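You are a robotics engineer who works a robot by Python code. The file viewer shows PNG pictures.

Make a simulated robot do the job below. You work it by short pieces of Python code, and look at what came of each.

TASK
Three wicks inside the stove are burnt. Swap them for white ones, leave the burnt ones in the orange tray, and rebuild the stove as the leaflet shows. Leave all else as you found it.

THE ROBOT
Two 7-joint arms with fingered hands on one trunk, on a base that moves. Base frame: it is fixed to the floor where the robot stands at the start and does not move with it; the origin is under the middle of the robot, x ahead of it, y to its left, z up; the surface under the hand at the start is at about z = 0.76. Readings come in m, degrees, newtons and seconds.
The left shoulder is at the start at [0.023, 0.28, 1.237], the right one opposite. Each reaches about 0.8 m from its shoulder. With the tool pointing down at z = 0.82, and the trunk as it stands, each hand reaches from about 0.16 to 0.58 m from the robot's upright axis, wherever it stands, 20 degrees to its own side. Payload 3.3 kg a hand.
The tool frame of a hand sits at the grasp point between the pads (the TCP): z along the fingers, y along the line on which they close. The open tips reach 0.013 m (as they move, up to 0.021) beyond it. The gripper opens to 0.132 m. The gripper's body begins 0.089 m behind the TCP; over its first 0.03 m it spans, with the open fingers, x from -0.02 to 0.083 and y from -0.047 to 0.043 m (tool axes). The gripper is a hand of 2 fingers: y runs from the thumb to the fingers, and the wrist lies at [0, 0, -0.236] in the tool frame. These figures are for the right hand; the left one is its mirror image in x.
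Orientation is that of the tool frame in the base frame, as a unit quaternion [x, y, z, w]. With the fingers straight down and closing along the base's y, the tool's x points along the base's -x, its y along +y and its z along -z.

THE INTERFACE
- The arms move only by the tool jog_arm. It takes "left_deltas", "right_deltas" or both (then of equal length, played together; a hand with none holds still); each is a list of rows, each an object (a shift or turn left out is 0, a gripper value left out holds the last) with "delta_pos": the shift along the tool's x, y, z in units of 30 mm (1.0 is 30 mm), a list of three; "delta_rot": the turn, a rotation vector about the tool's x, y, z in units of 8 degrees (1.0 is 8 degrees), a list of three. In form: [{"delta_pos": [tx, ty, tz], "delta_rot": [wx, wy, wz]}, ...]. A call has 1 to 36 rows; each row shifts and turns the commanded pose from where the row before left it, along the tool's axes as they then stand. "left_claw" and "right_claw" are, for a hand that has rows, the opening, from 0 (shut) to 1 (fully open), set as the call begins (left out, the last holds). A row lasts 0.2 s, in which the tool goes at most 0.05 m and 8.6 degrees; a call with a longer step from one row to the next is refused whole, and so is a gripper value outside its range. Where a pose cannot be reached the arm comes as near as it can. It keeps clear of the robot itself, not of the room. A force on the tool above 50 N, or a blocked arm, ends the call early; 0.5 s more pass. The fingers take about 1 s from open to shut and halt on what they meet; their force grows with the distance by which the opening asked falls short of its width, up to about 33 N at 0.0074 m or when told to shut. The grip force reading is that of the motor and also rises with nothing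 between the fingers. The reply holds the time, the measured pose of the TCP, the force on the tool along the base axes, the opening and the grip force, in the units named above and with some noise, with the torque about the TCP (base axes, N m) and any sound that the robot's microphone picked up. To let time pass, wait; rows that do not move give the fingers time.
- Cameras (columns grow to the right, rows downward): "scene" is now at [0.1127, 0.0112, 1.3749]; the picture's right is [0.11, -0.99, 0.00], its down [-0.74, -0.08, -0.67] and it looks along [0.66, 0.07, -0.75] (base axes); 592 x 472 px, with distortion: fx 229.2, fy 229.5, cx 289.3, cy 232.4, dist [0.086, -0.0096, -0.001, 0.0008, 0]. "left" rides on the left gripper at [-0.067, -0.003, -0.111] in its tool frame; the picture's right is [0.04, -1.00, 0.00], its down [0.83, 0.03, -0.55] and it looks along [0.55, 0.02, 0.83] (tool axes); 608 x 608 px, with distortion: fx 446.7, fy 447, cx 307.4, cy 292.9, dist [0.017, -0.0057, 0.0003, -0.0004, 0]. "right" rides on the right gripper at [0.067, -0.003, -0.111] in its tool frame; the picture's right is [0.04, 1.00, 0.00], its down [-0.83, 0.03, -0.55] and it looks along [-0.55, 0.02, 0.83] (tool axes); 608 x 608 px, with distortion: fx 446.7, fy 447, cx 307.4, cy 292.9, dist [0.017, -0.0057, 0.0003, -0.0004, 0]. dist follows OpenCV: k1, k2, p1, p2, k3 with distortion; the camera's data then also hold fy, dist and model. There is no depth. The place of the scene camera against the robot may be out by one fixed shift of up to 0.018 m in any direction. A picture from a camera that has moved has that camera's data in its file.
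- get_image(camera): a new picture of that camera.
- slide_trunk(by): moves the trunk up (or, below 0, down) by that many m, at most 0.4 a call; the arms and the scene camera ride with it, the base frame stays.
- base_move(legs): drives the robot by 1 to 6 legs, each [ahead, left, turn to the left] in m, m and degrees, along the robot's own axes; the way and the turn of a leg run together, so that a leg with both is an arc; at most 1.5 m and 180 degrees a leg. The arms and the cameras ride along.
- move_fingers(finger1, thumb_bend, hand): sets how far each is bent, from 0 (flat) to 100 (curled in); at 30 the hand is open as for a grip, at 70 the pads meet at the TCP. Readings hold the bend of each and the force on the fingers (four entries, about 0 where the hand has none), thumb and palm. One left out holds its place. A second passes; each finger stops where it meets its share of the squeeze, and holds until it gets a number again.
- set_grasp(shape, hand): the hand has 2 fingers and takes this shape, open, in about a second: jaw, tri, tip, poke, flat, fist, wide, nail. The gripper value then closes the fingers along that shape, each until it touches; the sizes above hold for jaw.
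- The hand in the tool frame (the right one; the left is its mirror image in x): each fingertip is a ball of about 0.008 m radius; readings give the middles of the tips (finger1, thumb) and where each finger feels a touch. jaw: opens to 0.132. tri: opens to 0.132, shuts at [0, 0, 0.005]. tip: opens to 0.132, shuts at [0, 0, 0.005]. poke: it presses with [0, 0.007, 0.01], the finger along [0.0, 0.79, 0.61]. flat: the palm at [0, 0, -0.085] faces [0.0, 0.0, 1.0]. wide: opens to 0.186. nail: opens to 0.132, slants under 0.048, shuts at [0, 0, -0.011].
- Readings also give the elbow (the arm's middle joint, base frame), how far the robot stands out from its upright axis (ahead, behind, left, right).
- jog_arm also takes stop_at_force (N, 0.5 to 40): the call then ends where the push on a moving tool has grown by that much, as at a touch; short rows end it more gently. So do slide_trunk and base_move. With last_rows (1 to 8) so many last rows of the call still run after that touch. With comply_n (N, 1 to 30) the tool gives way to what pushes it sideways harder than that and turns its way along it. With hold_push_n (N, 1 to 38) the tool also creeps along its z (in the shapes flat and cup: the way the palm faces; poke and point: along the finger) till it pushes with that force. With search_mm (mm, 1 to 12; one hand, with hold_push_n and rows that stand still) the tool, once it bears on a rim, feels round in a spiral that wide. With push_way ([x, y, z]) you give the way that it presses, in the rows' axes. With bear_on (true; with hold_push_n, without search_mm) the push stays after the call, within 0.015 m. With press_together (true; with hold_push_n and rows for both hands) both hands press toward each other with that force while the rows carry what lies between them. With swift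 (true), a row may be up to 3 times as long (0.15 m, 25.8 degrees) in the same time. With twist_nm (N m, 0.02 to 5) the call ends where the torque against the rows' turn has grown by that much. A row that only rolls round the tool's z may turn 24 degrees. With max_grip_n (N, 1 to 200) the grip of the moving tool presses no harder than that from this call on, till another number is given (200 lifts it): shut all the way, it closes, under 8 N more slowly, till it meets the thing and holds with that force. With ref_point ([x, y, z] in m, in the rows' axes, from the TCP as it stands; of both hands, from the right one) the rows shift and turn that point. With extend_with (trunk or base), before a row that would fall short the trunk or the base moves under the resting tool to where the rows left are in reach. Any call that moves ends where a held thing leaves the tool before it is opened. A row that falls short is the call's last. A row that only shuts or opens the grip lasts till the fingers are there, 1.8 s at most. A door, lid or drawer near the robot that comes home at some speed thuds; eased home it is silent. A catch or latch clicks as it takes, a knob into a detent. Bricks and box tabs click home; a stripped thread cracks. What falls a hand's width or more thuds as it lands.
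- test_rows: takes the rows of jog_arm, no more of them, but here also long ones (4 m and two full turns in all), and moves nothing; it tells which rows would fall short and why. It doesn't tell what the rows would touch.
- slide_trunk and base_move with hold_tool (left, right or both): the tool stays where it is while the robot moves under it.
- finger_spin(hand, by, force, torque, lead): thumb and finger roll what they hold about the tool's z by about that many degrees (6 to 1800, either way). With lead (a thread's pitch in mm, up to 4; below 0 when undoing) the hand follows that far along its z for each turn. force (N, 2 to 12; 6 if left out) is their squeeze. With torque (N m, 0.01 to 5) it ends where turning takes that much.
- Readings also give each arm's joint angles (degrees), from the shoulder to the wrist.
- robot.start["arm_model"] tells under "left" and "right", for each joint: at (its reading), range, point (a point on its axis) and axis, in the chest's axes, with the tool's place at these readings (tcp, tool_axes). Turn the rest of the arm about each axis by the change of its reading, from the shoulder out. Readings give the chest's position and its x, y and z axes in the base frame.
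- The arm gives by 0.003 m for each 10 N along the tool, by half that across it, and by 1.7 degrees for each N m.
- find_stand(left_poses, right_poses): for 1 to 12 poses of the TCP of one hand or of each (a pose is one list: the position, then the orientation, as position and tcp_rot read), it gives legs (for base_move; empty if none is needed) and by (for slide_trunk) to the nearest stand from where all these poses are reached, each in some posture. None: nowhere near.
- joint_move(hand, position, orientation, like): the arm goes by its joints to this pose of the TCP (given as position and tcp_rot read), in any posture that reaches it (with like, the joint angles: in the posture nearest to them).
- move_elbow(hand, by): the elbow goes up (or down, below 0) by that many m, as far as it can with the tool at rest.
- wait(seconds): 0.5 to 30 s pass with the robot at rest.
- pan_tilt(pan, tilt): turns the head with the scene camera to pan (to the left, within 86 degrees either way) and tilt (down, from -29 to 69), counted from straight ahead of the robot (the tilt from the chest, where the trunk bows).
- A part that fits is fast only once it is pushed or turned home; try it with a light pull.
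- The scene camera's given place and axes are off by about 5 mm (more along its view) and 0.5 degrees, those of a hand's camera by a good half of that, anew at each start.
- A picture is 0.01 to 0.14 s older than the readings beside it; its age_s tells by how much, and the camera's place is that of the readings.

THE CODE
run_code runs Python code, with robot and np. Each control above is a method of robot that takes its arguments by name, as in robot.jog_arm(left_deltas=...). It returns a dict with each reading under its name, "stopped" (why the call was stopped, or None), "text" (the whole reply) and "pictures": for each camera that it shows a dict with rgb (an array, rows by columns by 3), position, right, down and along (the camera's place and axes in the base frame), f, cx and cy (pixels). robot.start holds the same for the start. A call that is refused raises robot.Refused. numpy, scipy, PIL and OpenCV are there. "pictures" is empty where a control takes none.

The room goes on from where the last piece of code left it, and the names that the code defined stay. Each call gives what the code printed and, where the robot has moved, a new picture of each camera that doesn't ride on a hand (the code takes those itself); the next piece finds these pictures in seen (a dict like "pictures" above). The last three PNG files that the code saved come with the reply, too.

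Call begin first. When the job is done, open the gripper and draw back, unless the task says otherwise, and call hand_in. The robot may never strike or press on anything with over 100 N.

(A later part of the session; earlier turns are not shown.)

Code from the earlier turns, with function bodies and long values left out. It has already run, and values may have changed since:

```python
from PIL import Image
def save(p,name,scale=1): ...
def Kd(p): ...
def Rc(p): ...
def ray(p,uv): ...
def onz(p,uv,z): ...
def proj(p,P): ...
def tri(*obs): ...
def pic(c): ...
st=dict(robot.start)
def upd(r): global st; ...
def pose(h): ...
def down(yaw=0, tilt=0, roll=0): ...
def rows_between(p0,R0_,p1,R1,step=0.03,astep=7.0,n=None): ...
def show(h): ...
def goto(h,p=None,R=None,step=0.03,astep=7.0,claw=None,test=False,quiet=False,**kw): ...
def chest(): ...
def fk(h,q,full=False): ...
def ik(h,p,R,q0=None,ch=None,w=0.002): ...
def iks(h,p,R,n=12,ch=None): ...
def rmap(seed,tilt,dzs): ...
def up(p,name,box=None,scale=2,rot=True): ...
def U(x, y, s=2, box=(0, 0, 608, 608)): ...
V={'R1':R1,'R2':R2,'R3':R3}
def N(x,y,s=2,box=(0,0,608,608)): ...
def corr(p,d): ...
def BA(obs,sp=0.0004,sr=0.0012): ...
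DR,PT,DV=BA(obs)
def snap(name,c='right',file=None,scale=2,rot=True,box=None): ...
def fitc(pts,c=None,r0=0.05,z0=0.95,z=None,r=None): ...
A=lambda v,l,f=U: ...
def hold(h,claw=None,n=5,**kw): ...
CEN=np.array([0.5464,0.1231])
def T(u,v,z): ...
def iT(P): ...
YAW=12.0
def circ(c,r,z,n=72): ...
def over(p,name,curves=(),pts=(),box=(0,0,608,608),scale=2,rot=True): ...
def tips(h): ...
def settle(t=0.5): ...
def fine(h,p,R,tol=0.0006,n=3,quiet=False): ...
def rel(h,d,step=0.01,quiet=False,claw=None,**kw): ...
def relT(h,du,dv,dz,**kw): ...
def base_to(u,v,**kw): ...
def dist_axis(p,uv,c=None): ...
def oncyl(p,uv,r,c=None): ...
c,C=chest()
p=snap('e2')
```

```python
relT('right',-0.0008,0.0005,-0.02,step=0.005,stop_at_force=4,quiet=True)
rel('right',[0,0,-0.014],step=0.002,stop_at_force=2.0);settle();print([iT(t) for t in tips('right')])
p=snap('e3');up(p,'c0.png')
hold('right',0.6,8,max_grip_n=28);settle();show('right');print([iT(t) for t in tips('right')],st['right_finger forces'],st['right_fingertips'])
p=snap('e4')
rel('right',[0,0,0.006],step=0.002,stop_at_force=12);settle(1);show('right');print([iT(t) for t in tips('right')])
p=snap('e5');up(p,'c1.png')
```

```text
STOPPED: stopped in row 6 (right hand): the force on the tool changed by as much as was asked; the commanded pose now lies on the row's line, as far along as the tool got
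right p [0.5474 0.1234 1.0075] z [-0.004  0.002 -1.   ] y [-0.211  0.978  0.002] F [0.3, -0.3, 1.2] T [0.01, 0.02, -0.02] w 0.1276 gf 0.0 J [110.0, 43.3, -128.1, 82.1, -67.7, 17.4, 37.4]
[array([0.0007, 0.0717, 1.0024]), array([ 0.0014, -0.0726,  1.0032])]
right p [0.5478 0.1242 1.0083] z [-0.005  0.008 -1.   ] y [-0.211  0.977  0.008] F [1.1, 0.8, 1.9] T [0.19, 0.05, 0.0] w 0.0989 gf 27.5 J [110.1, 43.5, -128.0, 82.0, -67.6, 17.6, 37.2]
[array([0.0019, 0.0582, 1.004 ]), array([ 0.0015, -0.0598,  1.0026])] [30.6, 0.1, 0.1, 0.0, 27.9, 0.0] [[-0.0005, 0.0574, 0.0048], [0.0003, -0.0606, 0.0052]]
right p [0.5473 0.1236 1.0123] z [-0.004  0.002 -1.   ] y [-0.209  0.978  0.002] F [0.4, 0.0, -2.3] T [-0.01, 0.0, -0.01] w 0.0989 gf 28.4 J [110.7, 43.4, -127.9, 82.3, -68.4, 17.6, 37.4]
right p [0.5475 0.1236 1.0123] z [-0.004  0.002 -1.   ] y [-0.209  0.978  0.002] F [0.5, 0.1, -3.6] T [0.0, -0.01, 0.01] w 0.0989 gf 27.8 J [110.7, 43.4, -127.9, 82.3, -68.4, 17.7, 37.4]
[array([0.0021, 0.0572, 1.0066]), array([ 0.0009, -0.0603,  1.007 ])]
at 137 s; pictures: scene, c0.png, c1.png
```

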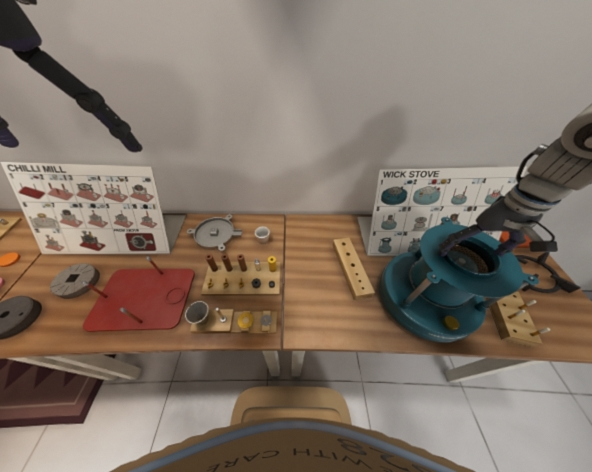

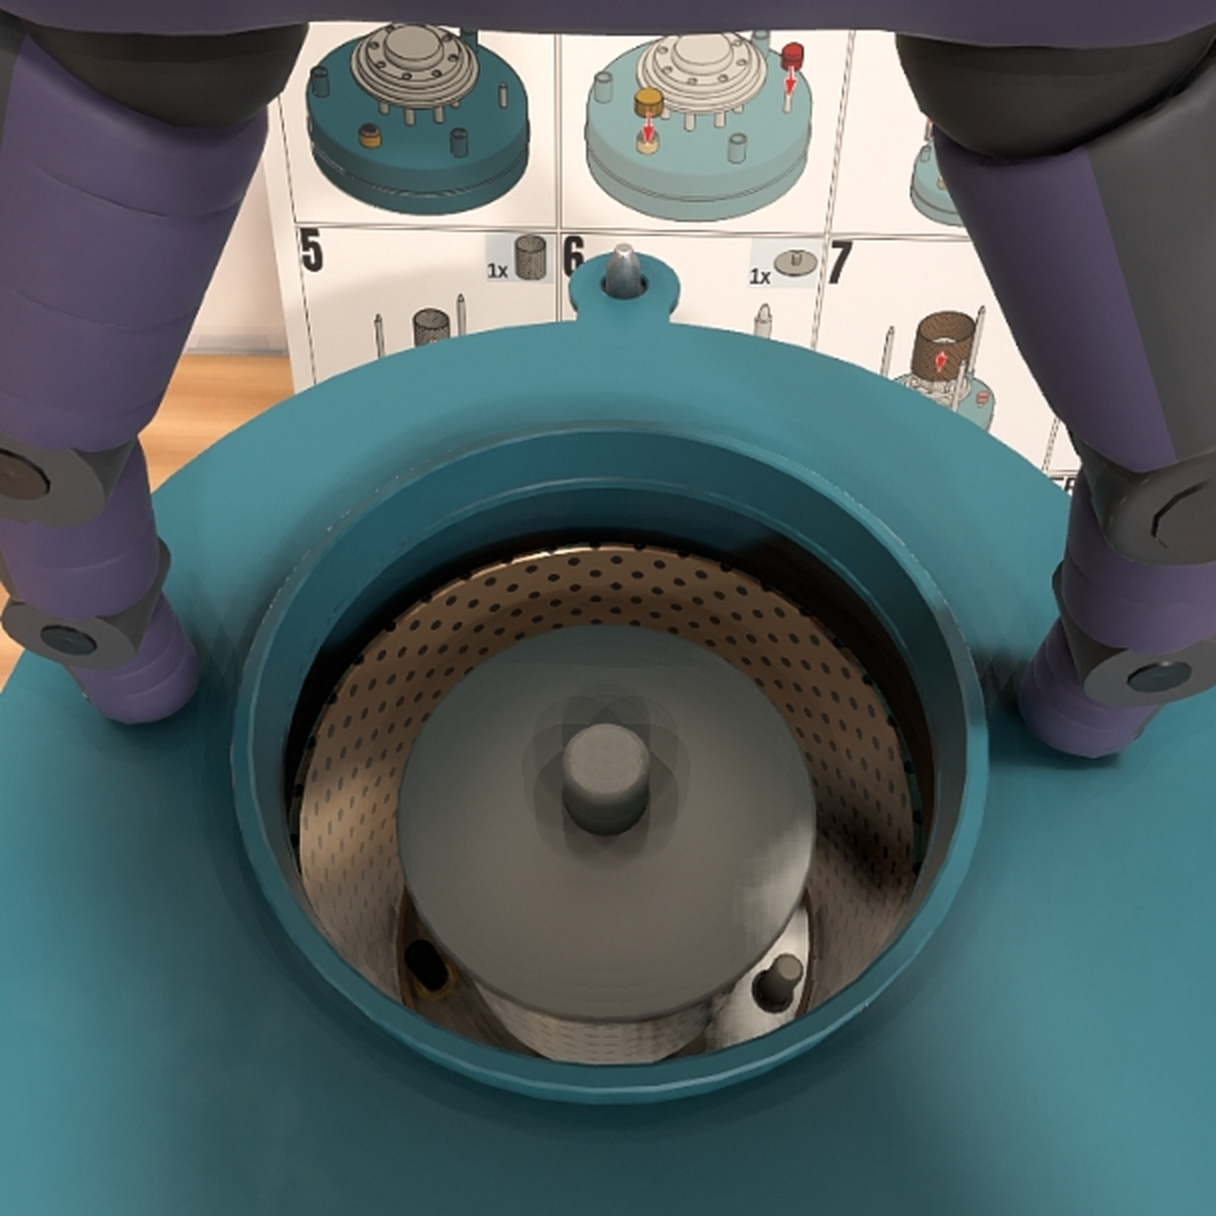

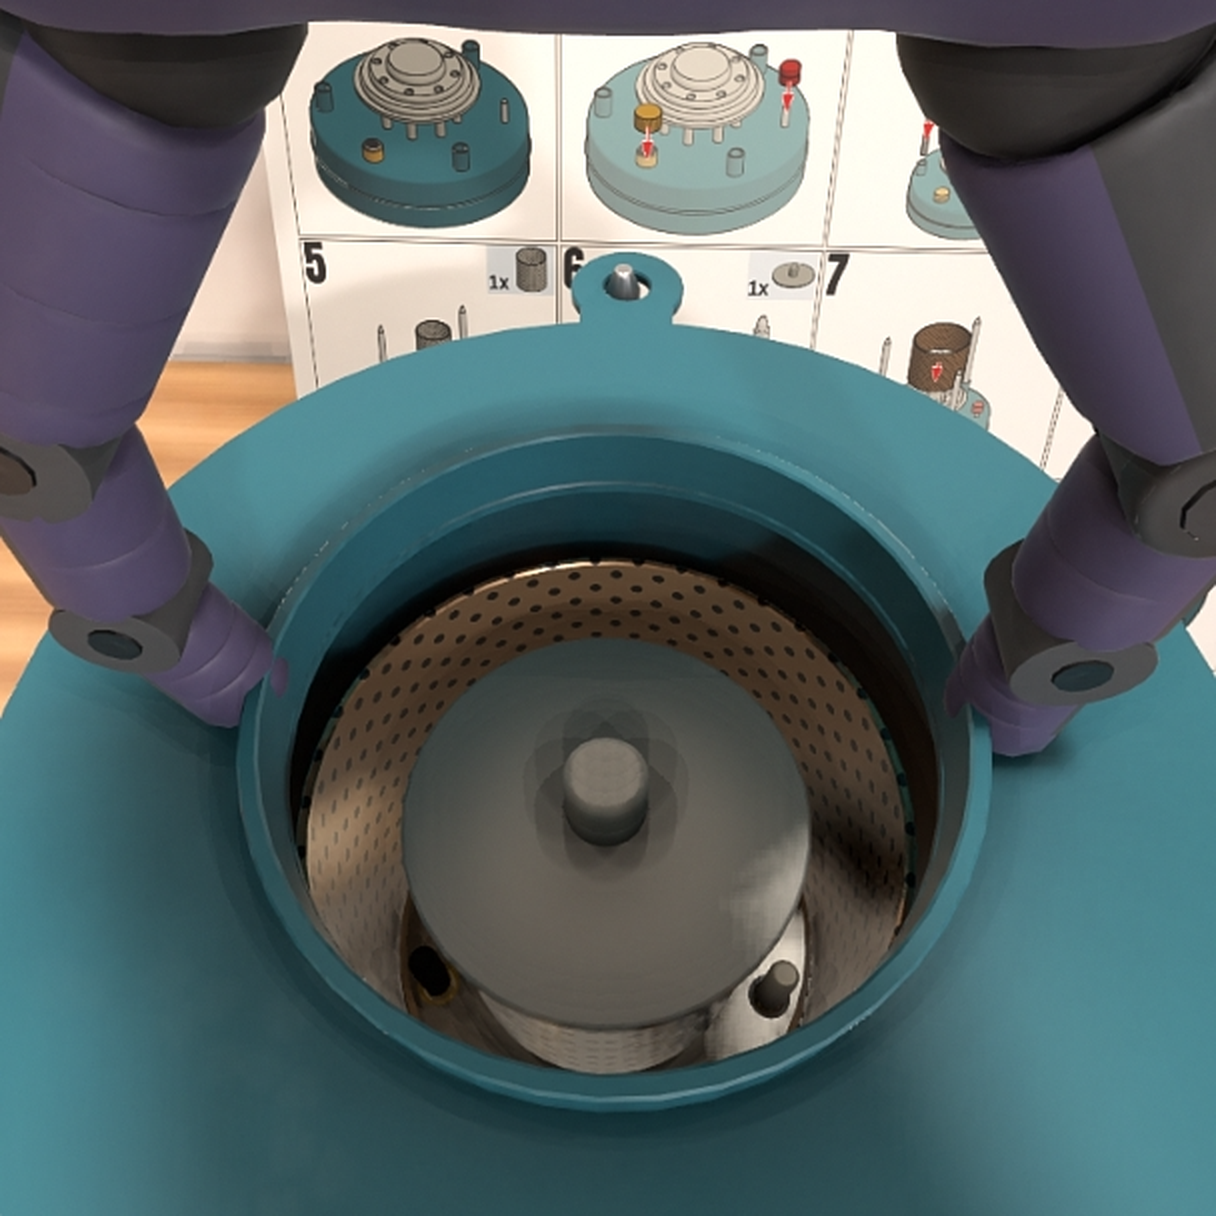

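```python
hold('right',None,4,max_grip_n=18);show('right')
rel('right',[0,0,0.012],step=0.003,stop_at_force=8);settle();a=snap('e6')
rel('right',[0,0,0.02],step=0.005);settle();show('right');b=snap('e7')
goto('right',T(0,0.10,1.05),down(YAW),step=0.01);settle();c_=snap('e8')
def strip(ps,name,box=(0,0,608,608),scale=1,rot=True,cols=None):
    ims=[Image.fromarray(p['rgb']).crop(box) for p in ps];ims=[im.resize((int(im.width*scale),int(im.height*scale)),Image.LANCZOS) for im in ims]
    if rot: ims=[im.rotate(180) for im in ims]
    cols=cols or len(ims);w,h=ims[0].size
    M=Image.new('RGB',(w*cols,h*((len(ims)+cols-1)//cols)))
    for i,im in enumerate(ims): M.paste(im,(w*(i%cols),h*(i//cols)))
    M.save(name)
strip([V['e5'],a,b,c_],'m.png',scale=1.2,cols=2)
```

```text
right p [0.5475 0.1237 1.0123] z [-0.004  0.002 -1.   ] y [-0.209  0.978  0.002] F [0.3, 0.0, -2.6] T [0.04, 0.0, 0.0] w 0.1 gf 18.7 J [110.7, 43.4, -127.9, 82.3, -68.4, 17.7, 37.4]
right p [0.5471 0.1244 1.0259] z [-0.004  0.002 -1.   ] y [-0.209  0.978  0.002] F [0.3, 0.6, -3.5] T [0.03, -0.01, 0.02] w 0.1003 gf 17.9 J [112.4, 43.5, -127.6, 82.5, -70.1, 18.5, 37.0]
right p [0.5468 0.1224 1.0449] z [-0.004  0.002 -1.   ] y [-0.211  0.978  0.002] F [-0.5, 0.4, -3.3] T [0.04, -0.06, -0.03] w 0.1002 gf 18.1 J [115.1, 43.6, -127.1, 82.8, -72.8, 19.9, 36.4]
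right p [0.5468 0.1224 1.0449] z [-0.004  0.002 -1.   ] y [-0.209  0.978  0.002] F [0.2, 0.0, -2.5] T [0.0, -0.04, 0.0] w 0.1002 gf 17.9 J [115.1, 43.6, -127.1, 82.8, -72.8, 19.9, 36.4]
right p [0.5242 0.2229 1.0497] z [-0.004  0.002 -1.   ] y [-0.209  0.978  0.002] F [-0.1, 0.7, -2.9] T [-0.04, -0.01, 0.0] w 0.1002 gf 17.6 J [113.4, 33.8, -120.2, 90.6, -72.8, 18.8, 54.6]
at 145 s; pictures: scene, m.png
```

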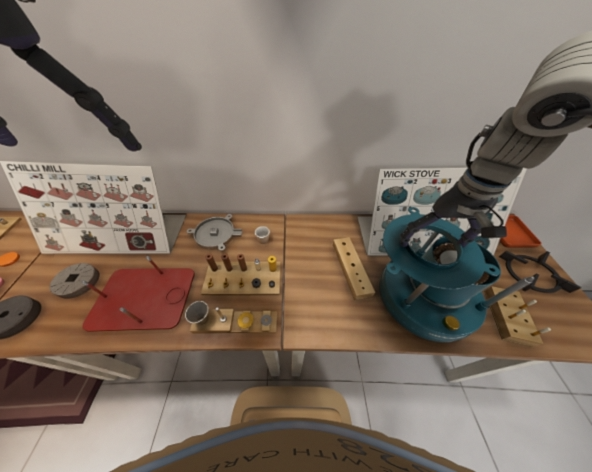

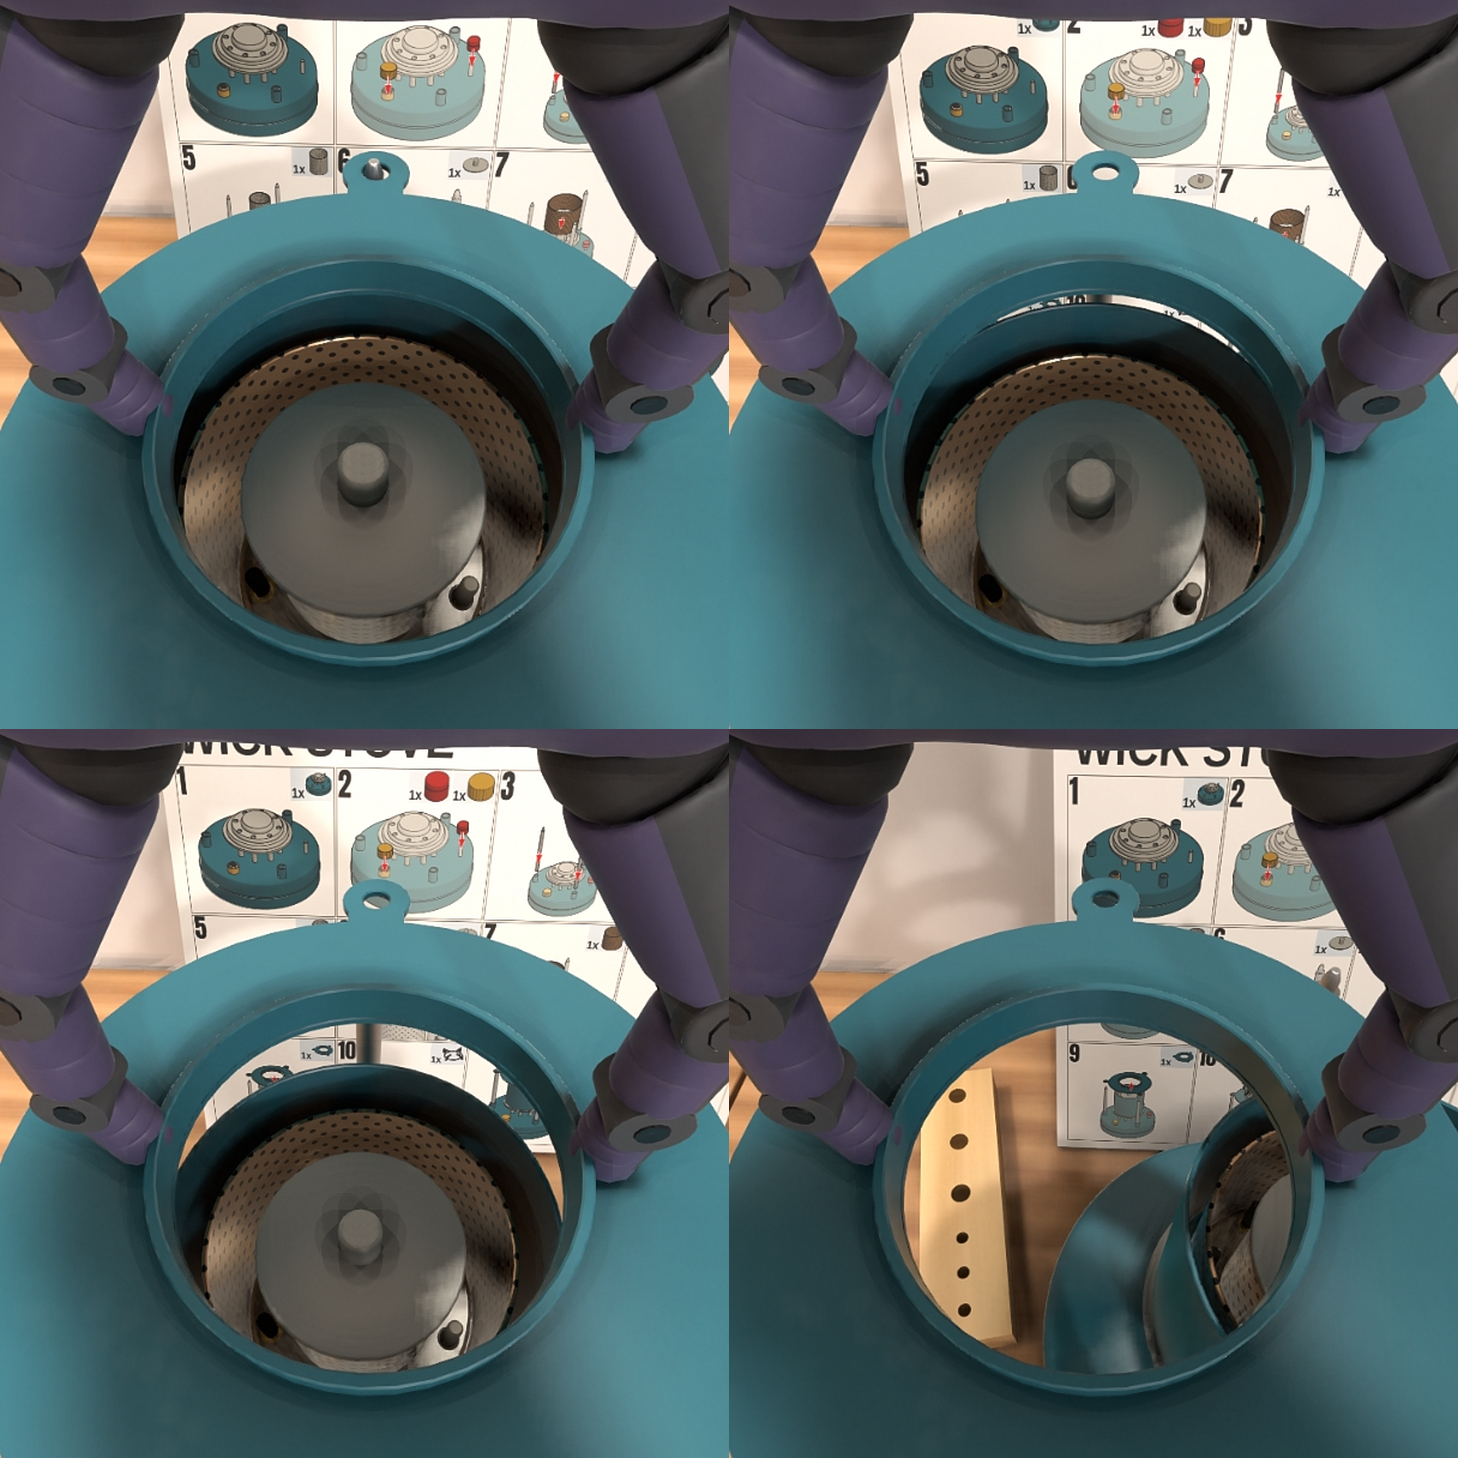

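```python
goto('right',T(-0.005,0.332,1.05),down(YAW),step=0.012)
goto('right',T(-0.005,0.332,0.93),down(YAW),step=0.01);settle();a=snap('e9')
upd(robot.slide_trunk(by=-0.09));settle();show('right');print(iT(pose('right')[0]));b=snap('e10')
strip([a,b],'m.png',scale=1.2,cols=2)
```

```text
right p [0.4727 0.4492 1.0501] z [ 0.002  0.    -1.   ] y [-0.211  0.978 -0.   ] F [-0.5, 1.0, -3.6] T [0.01, 0.0, -0.04] w 0.1002 gf 18.4 J [108.7, -2.8, -113.2, 73.4, -72.0, 23.9, 76.3]
right p [0.4742 0.4427 0.9288] z [ 0.004  0.    -1.   ] y [-0.211  0.978 -0.   ] F [0.5, 1.0, -2.8] T [0.03, -0.03, 0.03] w 0.1002 gf 18.2 J [94.3, -4.4, -121.2, 68.0, -61.6, 14.5, 75.2]
right p [0.4739 0.4413 0.8398] z [ 0.007 -0.011 -1.   ] y [-0.211  0.977 -0.013] F [0.1, 0.0, -2.7] T [0.02, 0.02, 0.0] w 0.1002 gf 17.7 J [83.4, -2.0, -96.2, 59.6, -81.2, -4.3, 61.7]
[-0.0048  0.3263  0.8398]
at 156 s; pictures: scene, m.png
```

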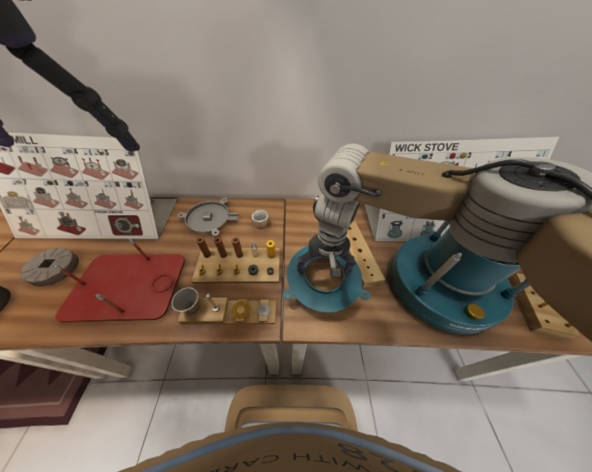

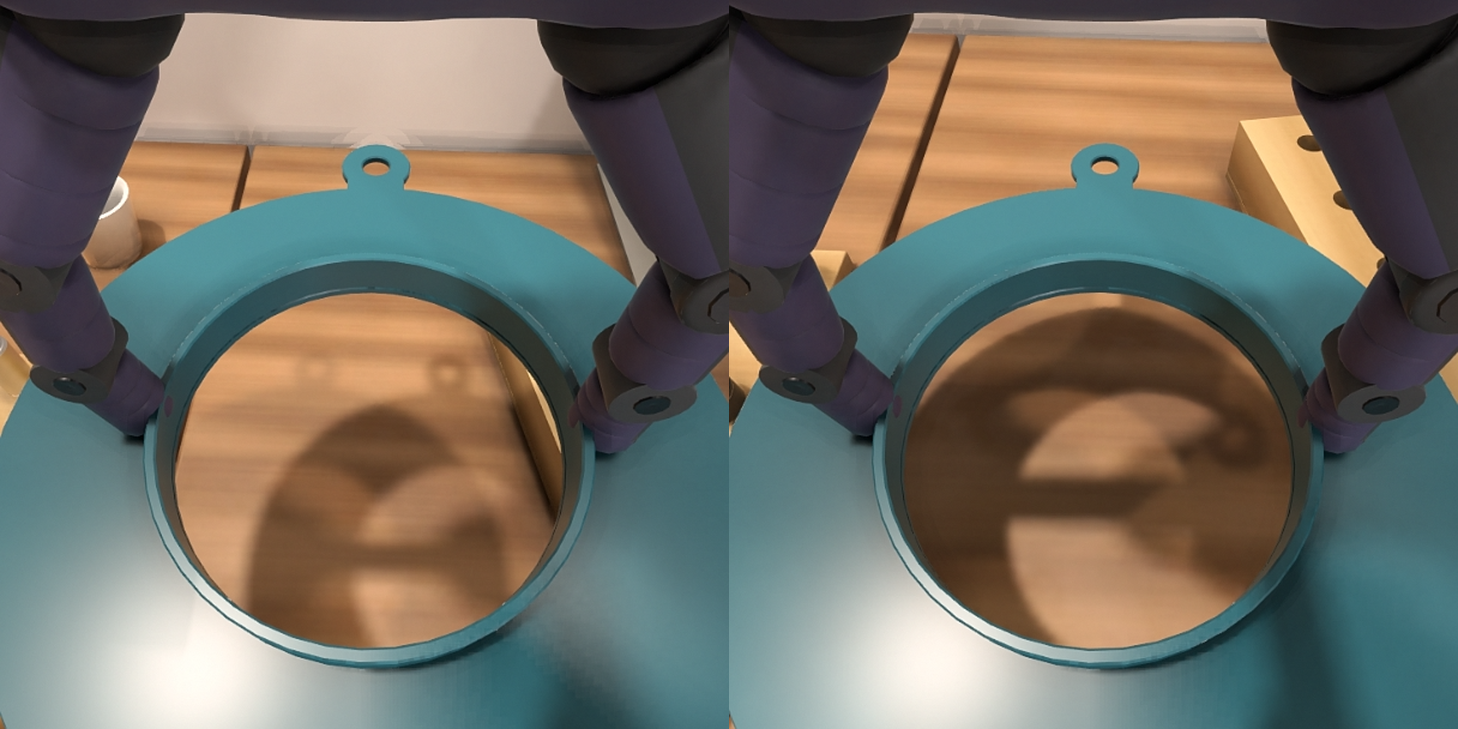

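```python
_goto=goto
def goto(h,p=None,R=None,**kw):
    if not kw.get('test'): settle()
    return _goto(h,p,R,**kw)
def fine(h,p,R,tol=0.0008,n=2,quiet=False):
    p=np.array(p,float)
    for i in range(n):
        settle();p0,R0_=pose(h)
        e=np.linalg.norm(p-p0);ea=np.degrees((R0_.inv()*R).magnitude())
        if e<tol and ea<0.3: break
        r=_goto(h,p,R,step=0.015,quiet=True)
        if r['stopped']: break
    else: settle()
    if not quiet: print('fine err mm',((pose(h)[0]-p)*1000).round(1),'deg',round(np.degrees((pose(h)[1].inv()*R).magnitude()),2),'J',st[h+'_joint angles'])
print(st['right_elbow'])
goto('right',T(-0.005,0.332,0.80),down(YAW),step=0.008,stop_at_force=3);settle();print(iT(pose('right')[0]),st['right_elbow'])
rel('right',[0,0,-0.035],step=0.003,stop_at_force=4);settle();show('right');print(iT(pose('right')[0]),st['right_elbow'])
a=snap('e11');up(a,'c0.png',scale=1.3)
```

```text
[0.3922, 0.263, 1.1827]
right p [0.4725 0.4476 0.7986] z [-0.     0.004 -1.   ] y [-0.203  0.979  0.004] F [0.8, -0.6, -2.9] T [-0.01, 0.01, -0.01] w 0.1002 gf 17.8 J [80.8, -4.5, -104.8, 54.6, -72.4, -0.4, 60.8]
[-0.0047  0.3329  0.7987] [0.3851, 0.2727, 1.1671]
STOPPED: stopped in row 10 (right hand): the force on the tool changed by as much as was asked; the commanded pose now lies on the row's line, as far along as the tool got
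right p [0.4726 0.4481 0.7754] z [-0.003  0.006 -1.   ] y [-0.201  0.98   0.006] F [0.5, -0.7, -3.4] T [0.06, 0.01, -0.03] w 0.1 gf 17.8 J [78.0, -6.3, -106.7, 49.7, -69.6, -0.3, 58.3]
right p [0.4726 0.4481 0.7754] z [-0.003  0.006 -1.   ] y [-0.201  0.98   0.006] F [-0.6, -0.9, -1.5] T [0.03, 0.0, -0.03] w 0.1 gf 18.4 J [78.0, -6.3, -106.7, 49.7, -69.6, -0.3, 58.3]
[-0.0046  0.3332  0.7754] [0.3799, 0.2801, 1.1523]
at 162 s; pictures: scene, c0.png
```

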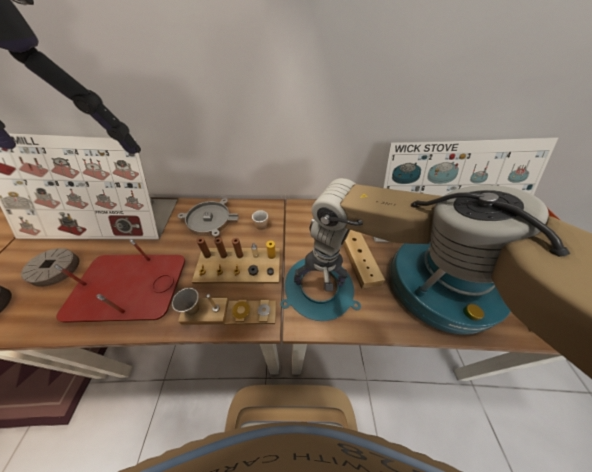

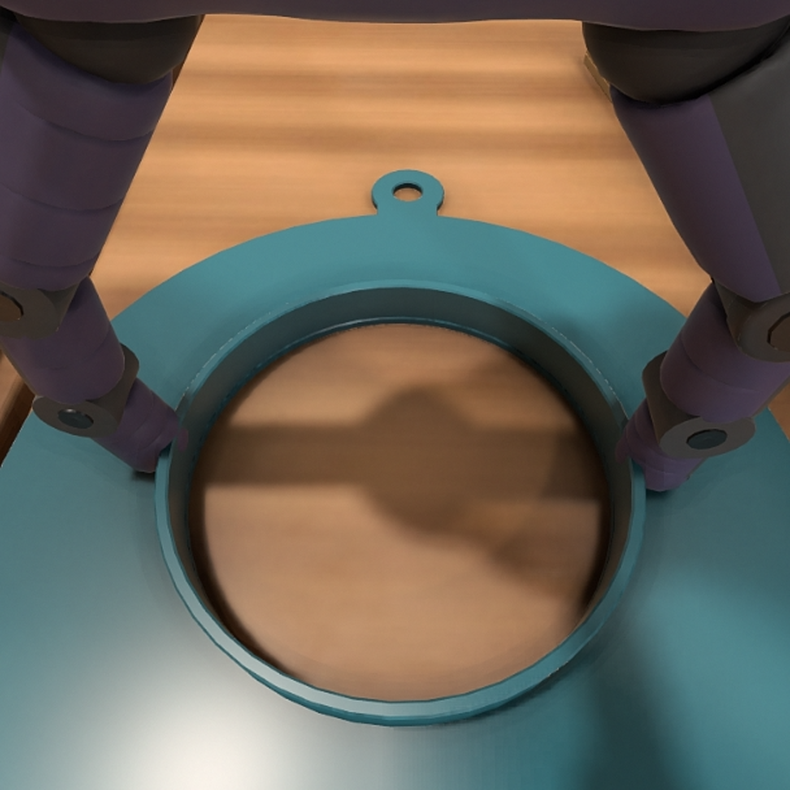

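```python
rel('right',[0,0,-0.0007],step=0.001,quiet=True)
hold('right',0.97,6);PLATE_Z=pose('right')[0][2];show('right')
rel('right',[0,0,0.06],step=0.015,quiet=True);settle();a=snap('e12')
upd(robot.slide_trunk(by=0.13))
goto('right',T(-0.005,0.30,1.08),down(YAW),quiet=True)
upd(robot.set_grasp(shape='wide',hand='right'))
goto('right',T(0,0,1.07),down(YAW),claw=0.85);settle()
b=snap('f1');up(a,'c0.png',scale=1.3);over(b,'c1.png',[],[PT[k] for k in ['PL','PB','PR','K']])
```

```text
right p [0.4728 0.4474 0.7754] z [ 0.001  0.006 -1.   ] y [-0.203  0.979  0.006] F [0.9, -0.3, -0.4] T [-0.05, 0.02, -0.01] w 0.1272 gf 0.1 J [77.9, -6.5, -106.9, 49.2, -69.5, -0.2, 58.1]
right p [0.5451 0.1206 1.0711] z [-0.004  0.002 -1.   ] y [-0.205  0.979  0.002] F [-0.3, 0.7, 0.3] T [0.0, 0.01, -0.03] w 0.156 gf 0.2 J [114.0, 43.7, -128.6, 83.2, -70.4, 19.4, 37.5]
at 175 s; pictures: scene, c0.png, c1.png
```

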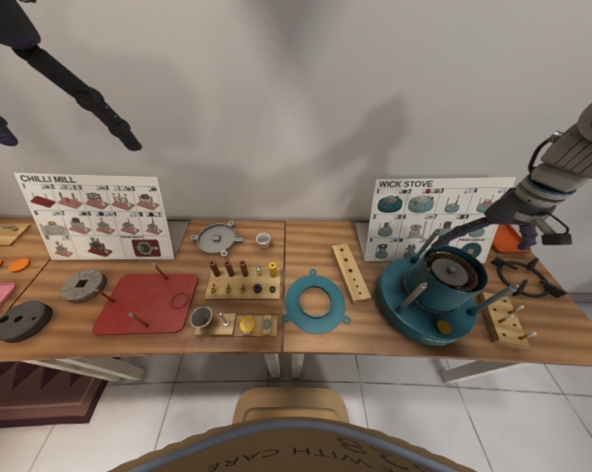

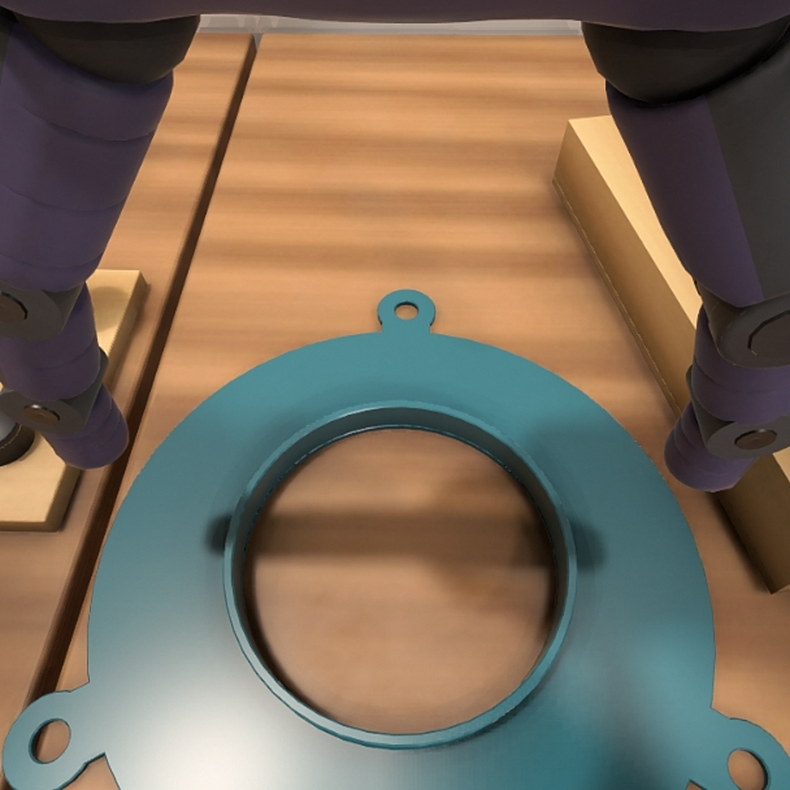

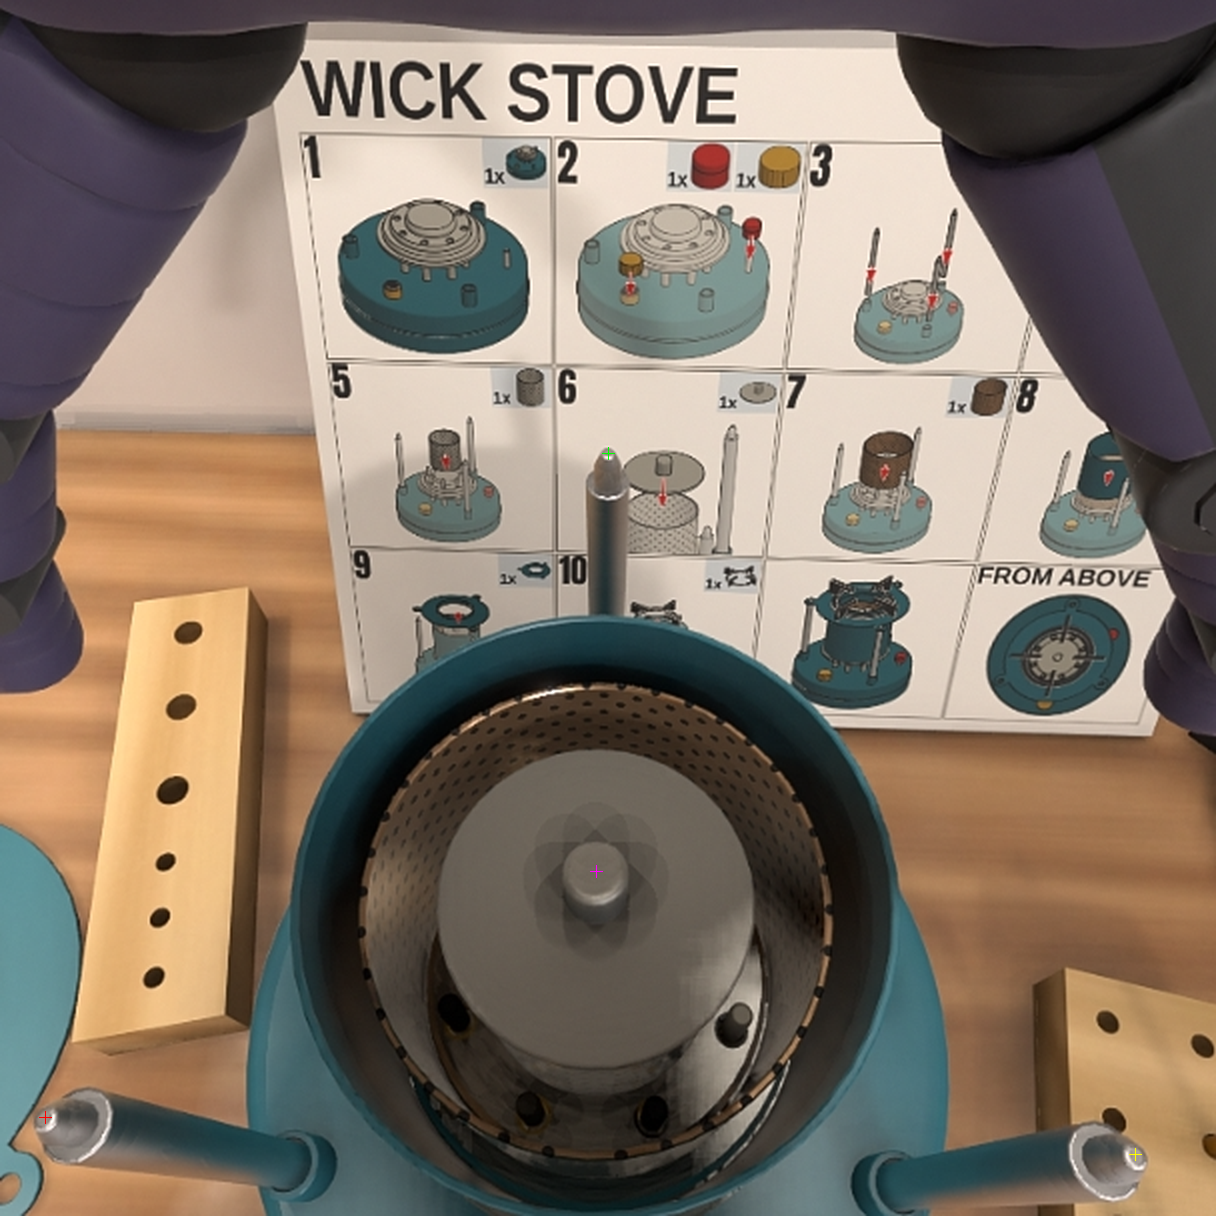

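```python
print('shell',fitc(A('f1',[(595,616),(293,920),(899,930),(400,1147),(800,1148),(400,682),(800,695)]),c=CEN,r0=0.068,z0=0.98))
print('brown',fitc(A('f1',[(595,682),(360,910),(832,920),(595,1164)]),c=CEN))
p=V['f1'];over(p,'c1.png',[circ(CEN,0.0675,0.986),circ(CEN,0.056,0.968),circ(CEN,0.04,0.9626)])
p=V['e12'];print(fitc(A('e12',[(398,400),(222,570),(578,575),(398,748)],lambda x,y:U(x,y,1.3)),z=0.7745))
```

```text
shell ('c', array([0.5464, 0.1231]), 'r', np.float64(0.069), 'z', np.float64(0.9857), 'res', array([-0.4, -0.2, -0.2, -0.4,  0.7,  1.1, -0.5]))
brown ('c', array([0.5464, 0.1231]), 'r', np.float64(0.0585), 'z', np.float64(0.9667), 'res', array([ 0.3, -0.2, -0.5,  0.4]))
('c', array([0.471 , 0.4473]), 'r', np.float64(0.0552), 'z', 0.7745, 'res', array([-0.,  0.,  0., -0.]))
at 175 s; pictures: c1.png
```

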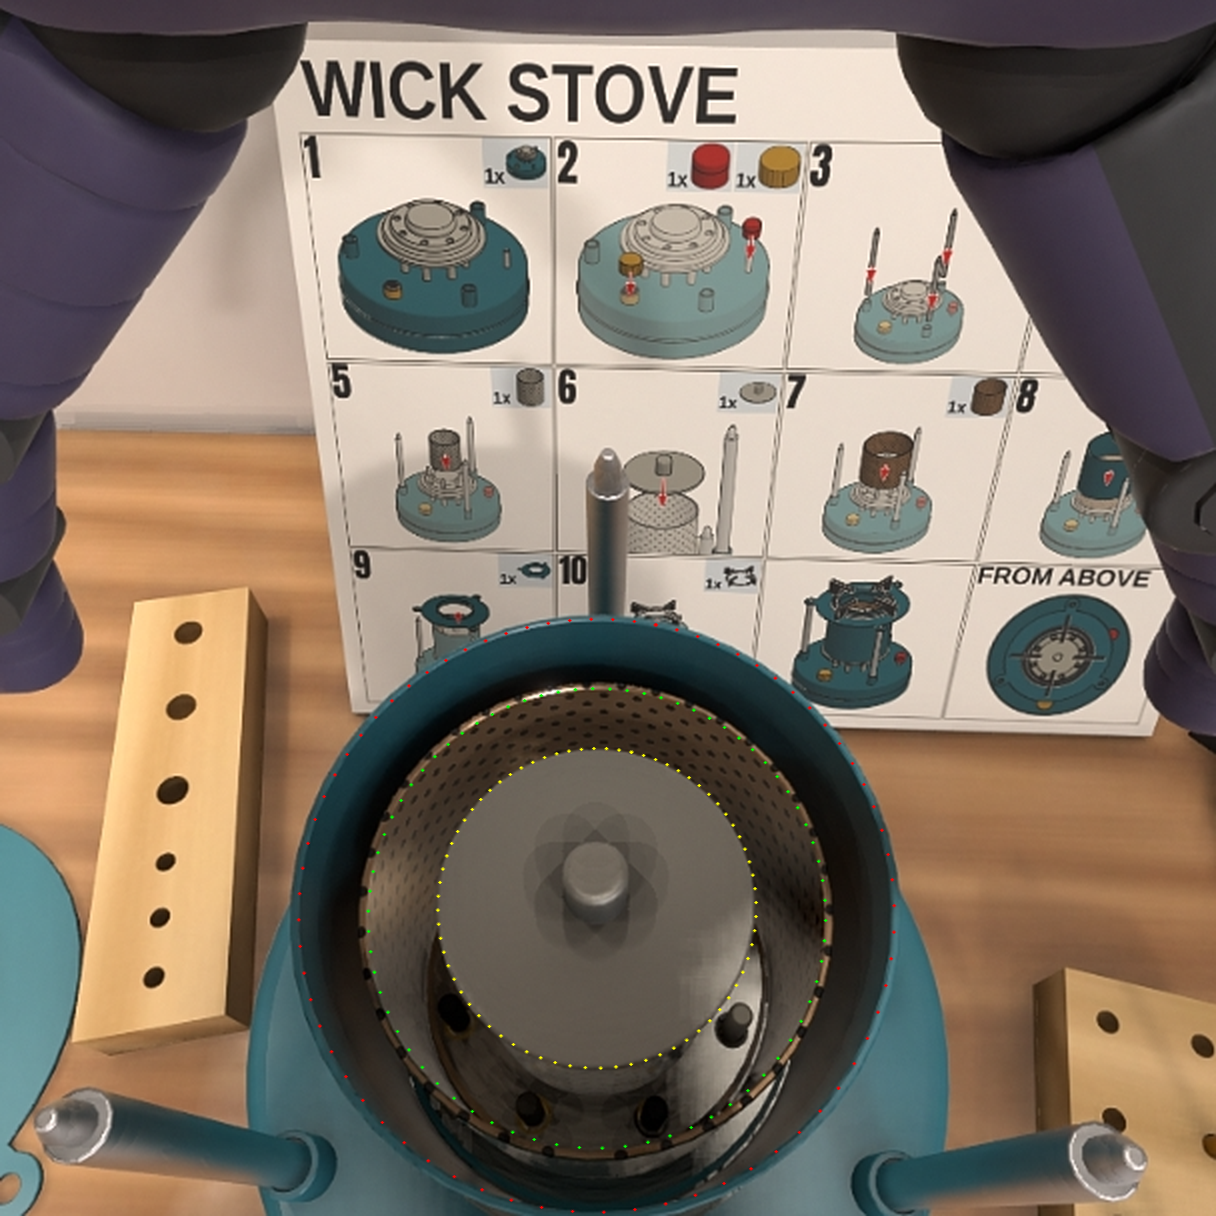

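```python
PLATE_C=np.array([0.471,0.4473])
hold('right',0.83,3)
fine('right',T(0,0,1.005),down(YAW))
rel('right',[0,0,-0.033],step=0.005,stop_at_force=3);settle();print([iT(t) for t in tips('right')])
a=snap('f2')
hold('right',0.6,8,max_grip_n=15);settle();show('right');print([iT(t) for t in tips('right')],st['right_finger forces'],st['right_fingertips'])
SHELL_GRIP=pose('right')
b=snap('f3')
rel('right',[0,0,0.012],step=0.003,stop_at_force=12);settle(1);show('right');print([iT(t) for t in tips('right')])
c_=snap('f4');strip([a,b,c_],'m.png',scale=1.0)
```

```text
fine err mm [ 1.  -0.1  0.3] deg 0.39 J [102.6, 43.0, -126.0, 79.1, -64.7, 13.9, 36.8]
right p [0.5477 0.1228 0.9718] z [-0.008 -0.001 -1.   ] y [-0.203  0.979  0.001] F [-0.3, 0.5, -0.4] T [0.02, -0.01, -0.04] w 0.1572 gf 0.1 J [96.4, 42.4, -123.4, 75.7, -62.8, 11.5, 35.0]
[array([0.0009, 0.0844, 0.9742]), array([ 0.0013, -0.0866,  0.9738])]
right p [0.5486 0.123  0.9718] z [-0.008 -0.001 -1.   ] y [-0.205  0.979  0.001] F [1.7, 0.2, 2.7] T [0.04, 0.06, 0.01] w 0.128 gf 15.0 J [96.5, 42.6, -123.3, 75.7, -62.8, 11.6, 35.0]
[array([0.0026, 0.0744, 0.9677]), array([ 0.0023, -0.0764,  0.9688])] [18.3, 0.0, 0.1, 0.0, 18.9, 0.0] [[-0.0003, 0.075, 0.0042], [-0.0004, -0.0758, 0.0029]]
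right p [0.547  0.123  0.9839] z [-0.006 -0.001 -1.   ] y [-0.205  0.979  0.001] F [0.6, 0.1, -2.2] T [0.0, -0.01, 0.0] w 0.1285 gf 14.7 J [98.1, 43.2, -122.9, 77.1, -64.4, 11.6, 35.3]
right p [0.5471 0.123  0.9837] z [-0.006 -0.001 -1.   ] y [-0.205  0.979  0.001] F [0.8, -0.4, -0.8] T [0.01, -0.02, 0.02] w 0.129 gf 15.0 J [98.1, 43.1, -122.9, 77.0, -64.4, 11.6, 35.3]
[array([0.0009, 0.076 , 0.9795]), array([ 0.0008, -0.076 ,  0.9808])]
at 187 s; pictures: scene, m.png
```

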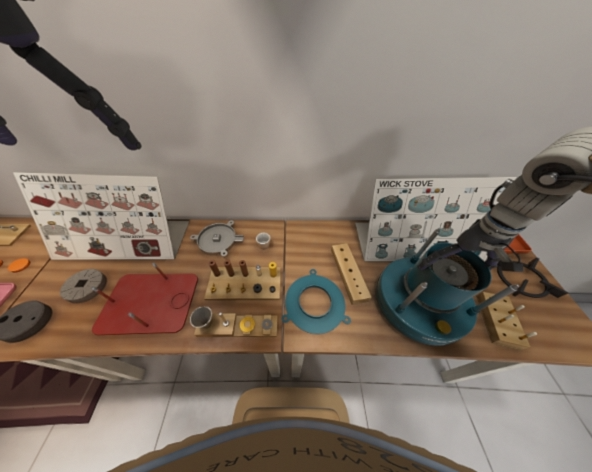

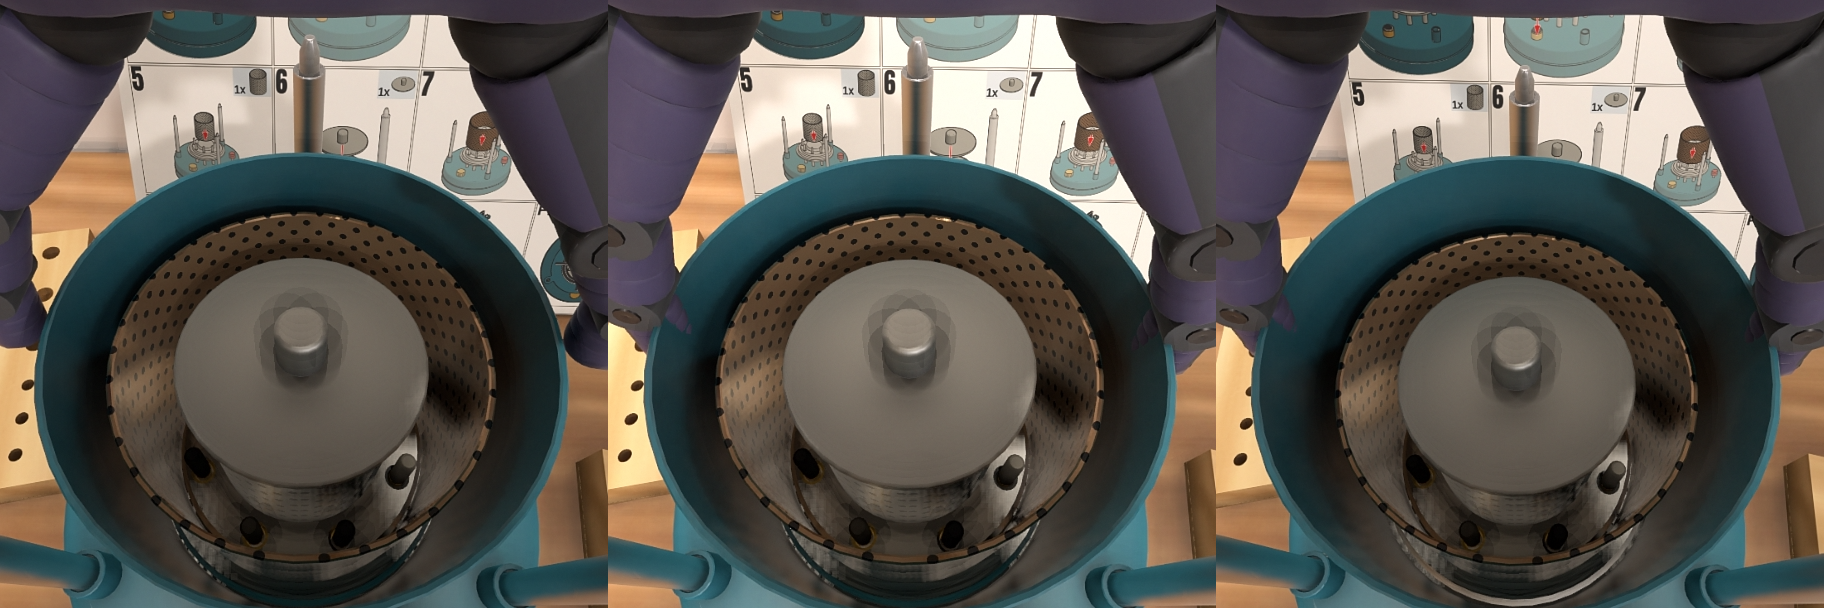

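```python
print(goto('right',T(0,0,1.145),down(YAW),test=True).split('\n')[0])
r=goto('right',T(0,0,1.06),down(YAW),step=0.006,stop_at_force=4);settle();a=snap('f5')
if not r['stopped']:
    r=goto('right',T(0,0,1.145),down(YAW),step=0.008,stop_at_force=4);settle();b=snap('f6')
    strip([a,b],'m.png',scale=1.2)
```

```text
every row is in reach
right p [0.5463 0.1234 1.0606] z [ 0.006  0.003 -1.   ] y [-0.203  0.979  0.001] F [0.2, -0.6, -1.9] T [-0.01, -0.04, -0.03] w 0.1346 gf 14.8 J [108.4, 45.5, -120.2, 81.7, -74.6, 14.8, 35.4]
right p [0.5456 0.1236 1.1465] z [ 0.006  0.001 -1.   ] y [-0.207  0.978 -0.001] F [0.0, -0.4, -2.0] T [0.03, -0.03, -0.02] w 0.1347 gf 14.7 J [124.6, 41.4, -129.8, 82.4, -77.8, 26.5, 35.2]
at 196 s; pictures: scene, m.png
```

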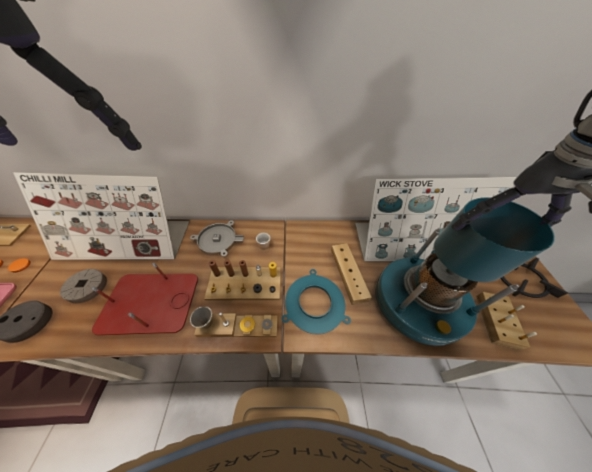

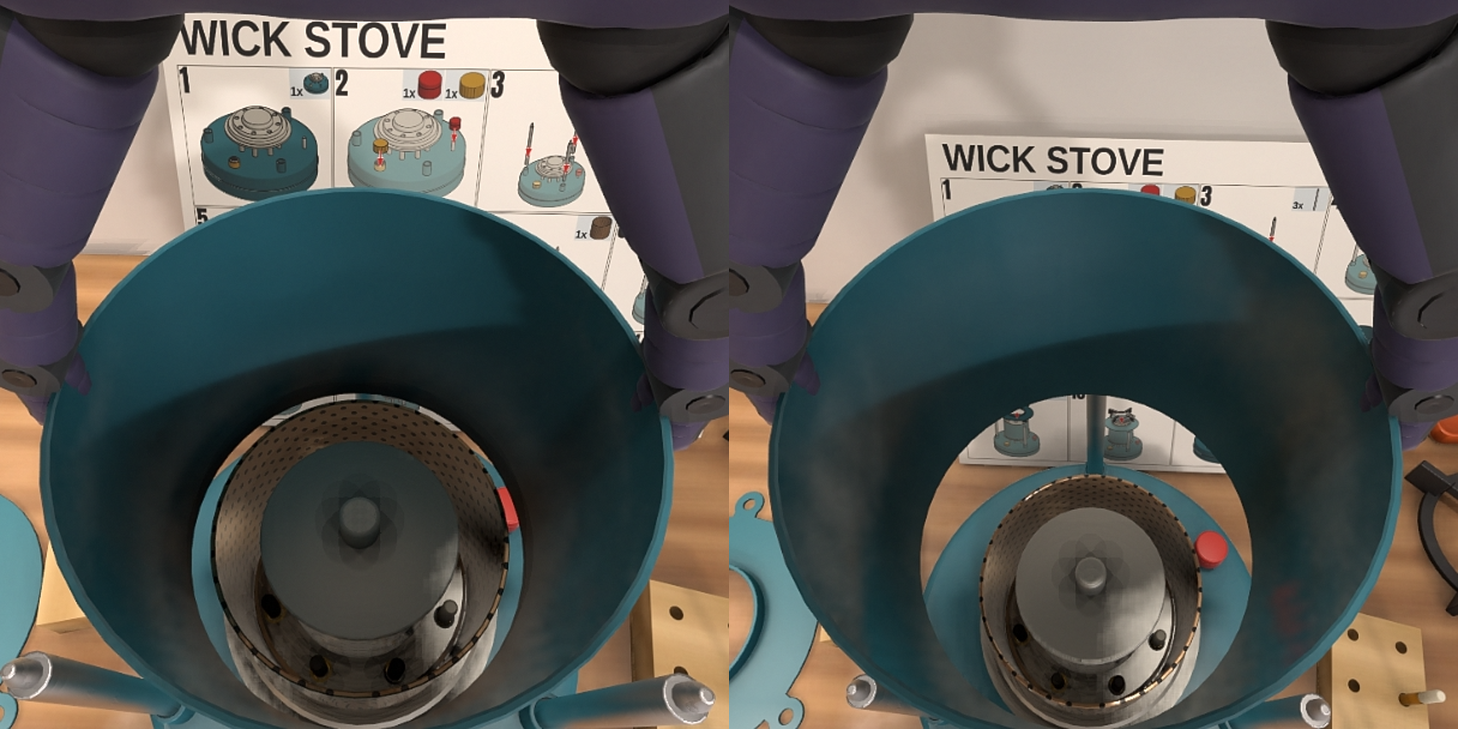

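```python
goto('right',[*PLATE_C,1.145],down(YAW),step=0.015)
goto('right',[*PLATE_C,1.02],down(YAW),step=0.012)
upd(robot.slide_trunk(by=-0.08))
goto('right',[*PLATE_C,0.905],down(YAW),step=0.01,stop_at_force=3);settle();a=snap('f7');up(a,'c0.png',scale=1.3)
```

```text
right p [0.4687 0.4474 1.1441] z [-0.005 -0.009 -1.   ] y [-0.217  0.976 -0.007] F [0.4, -0.1, -1.6] T [0.01, -0.01, -0.04] w 0.135 gf 15.7 J [117.6, -3.5, -115.6, 74.4, -71.4, 33.7, 76.7]
right p [0.4706 0.4476 1.0195] z [ 0.004 -0.002 -1.   ] y [-0.207  0.978 -0.002] F [-0.5, 0.7, -1.6] T [0.03, 0.04, -0.03] w 0.1349 gf 15.4 J [101.7, -4.3, -121.3, 73.1, -61.9, 19.7, 79.4]
right p [0.4697 0.4491 0.9041] z [-0.001  0.006 -1.   ] y [-0.207  0.978  0.006] F [0.6, 0.0, -1.5] T [0.01, 0.02, 0.02] w 0.1351 gf 15.2 J [89.5, -2.8, -106.3, 63.9, -74.4, 6.0, 67.9]
at 210 s; pictures: scene, c0.png
```

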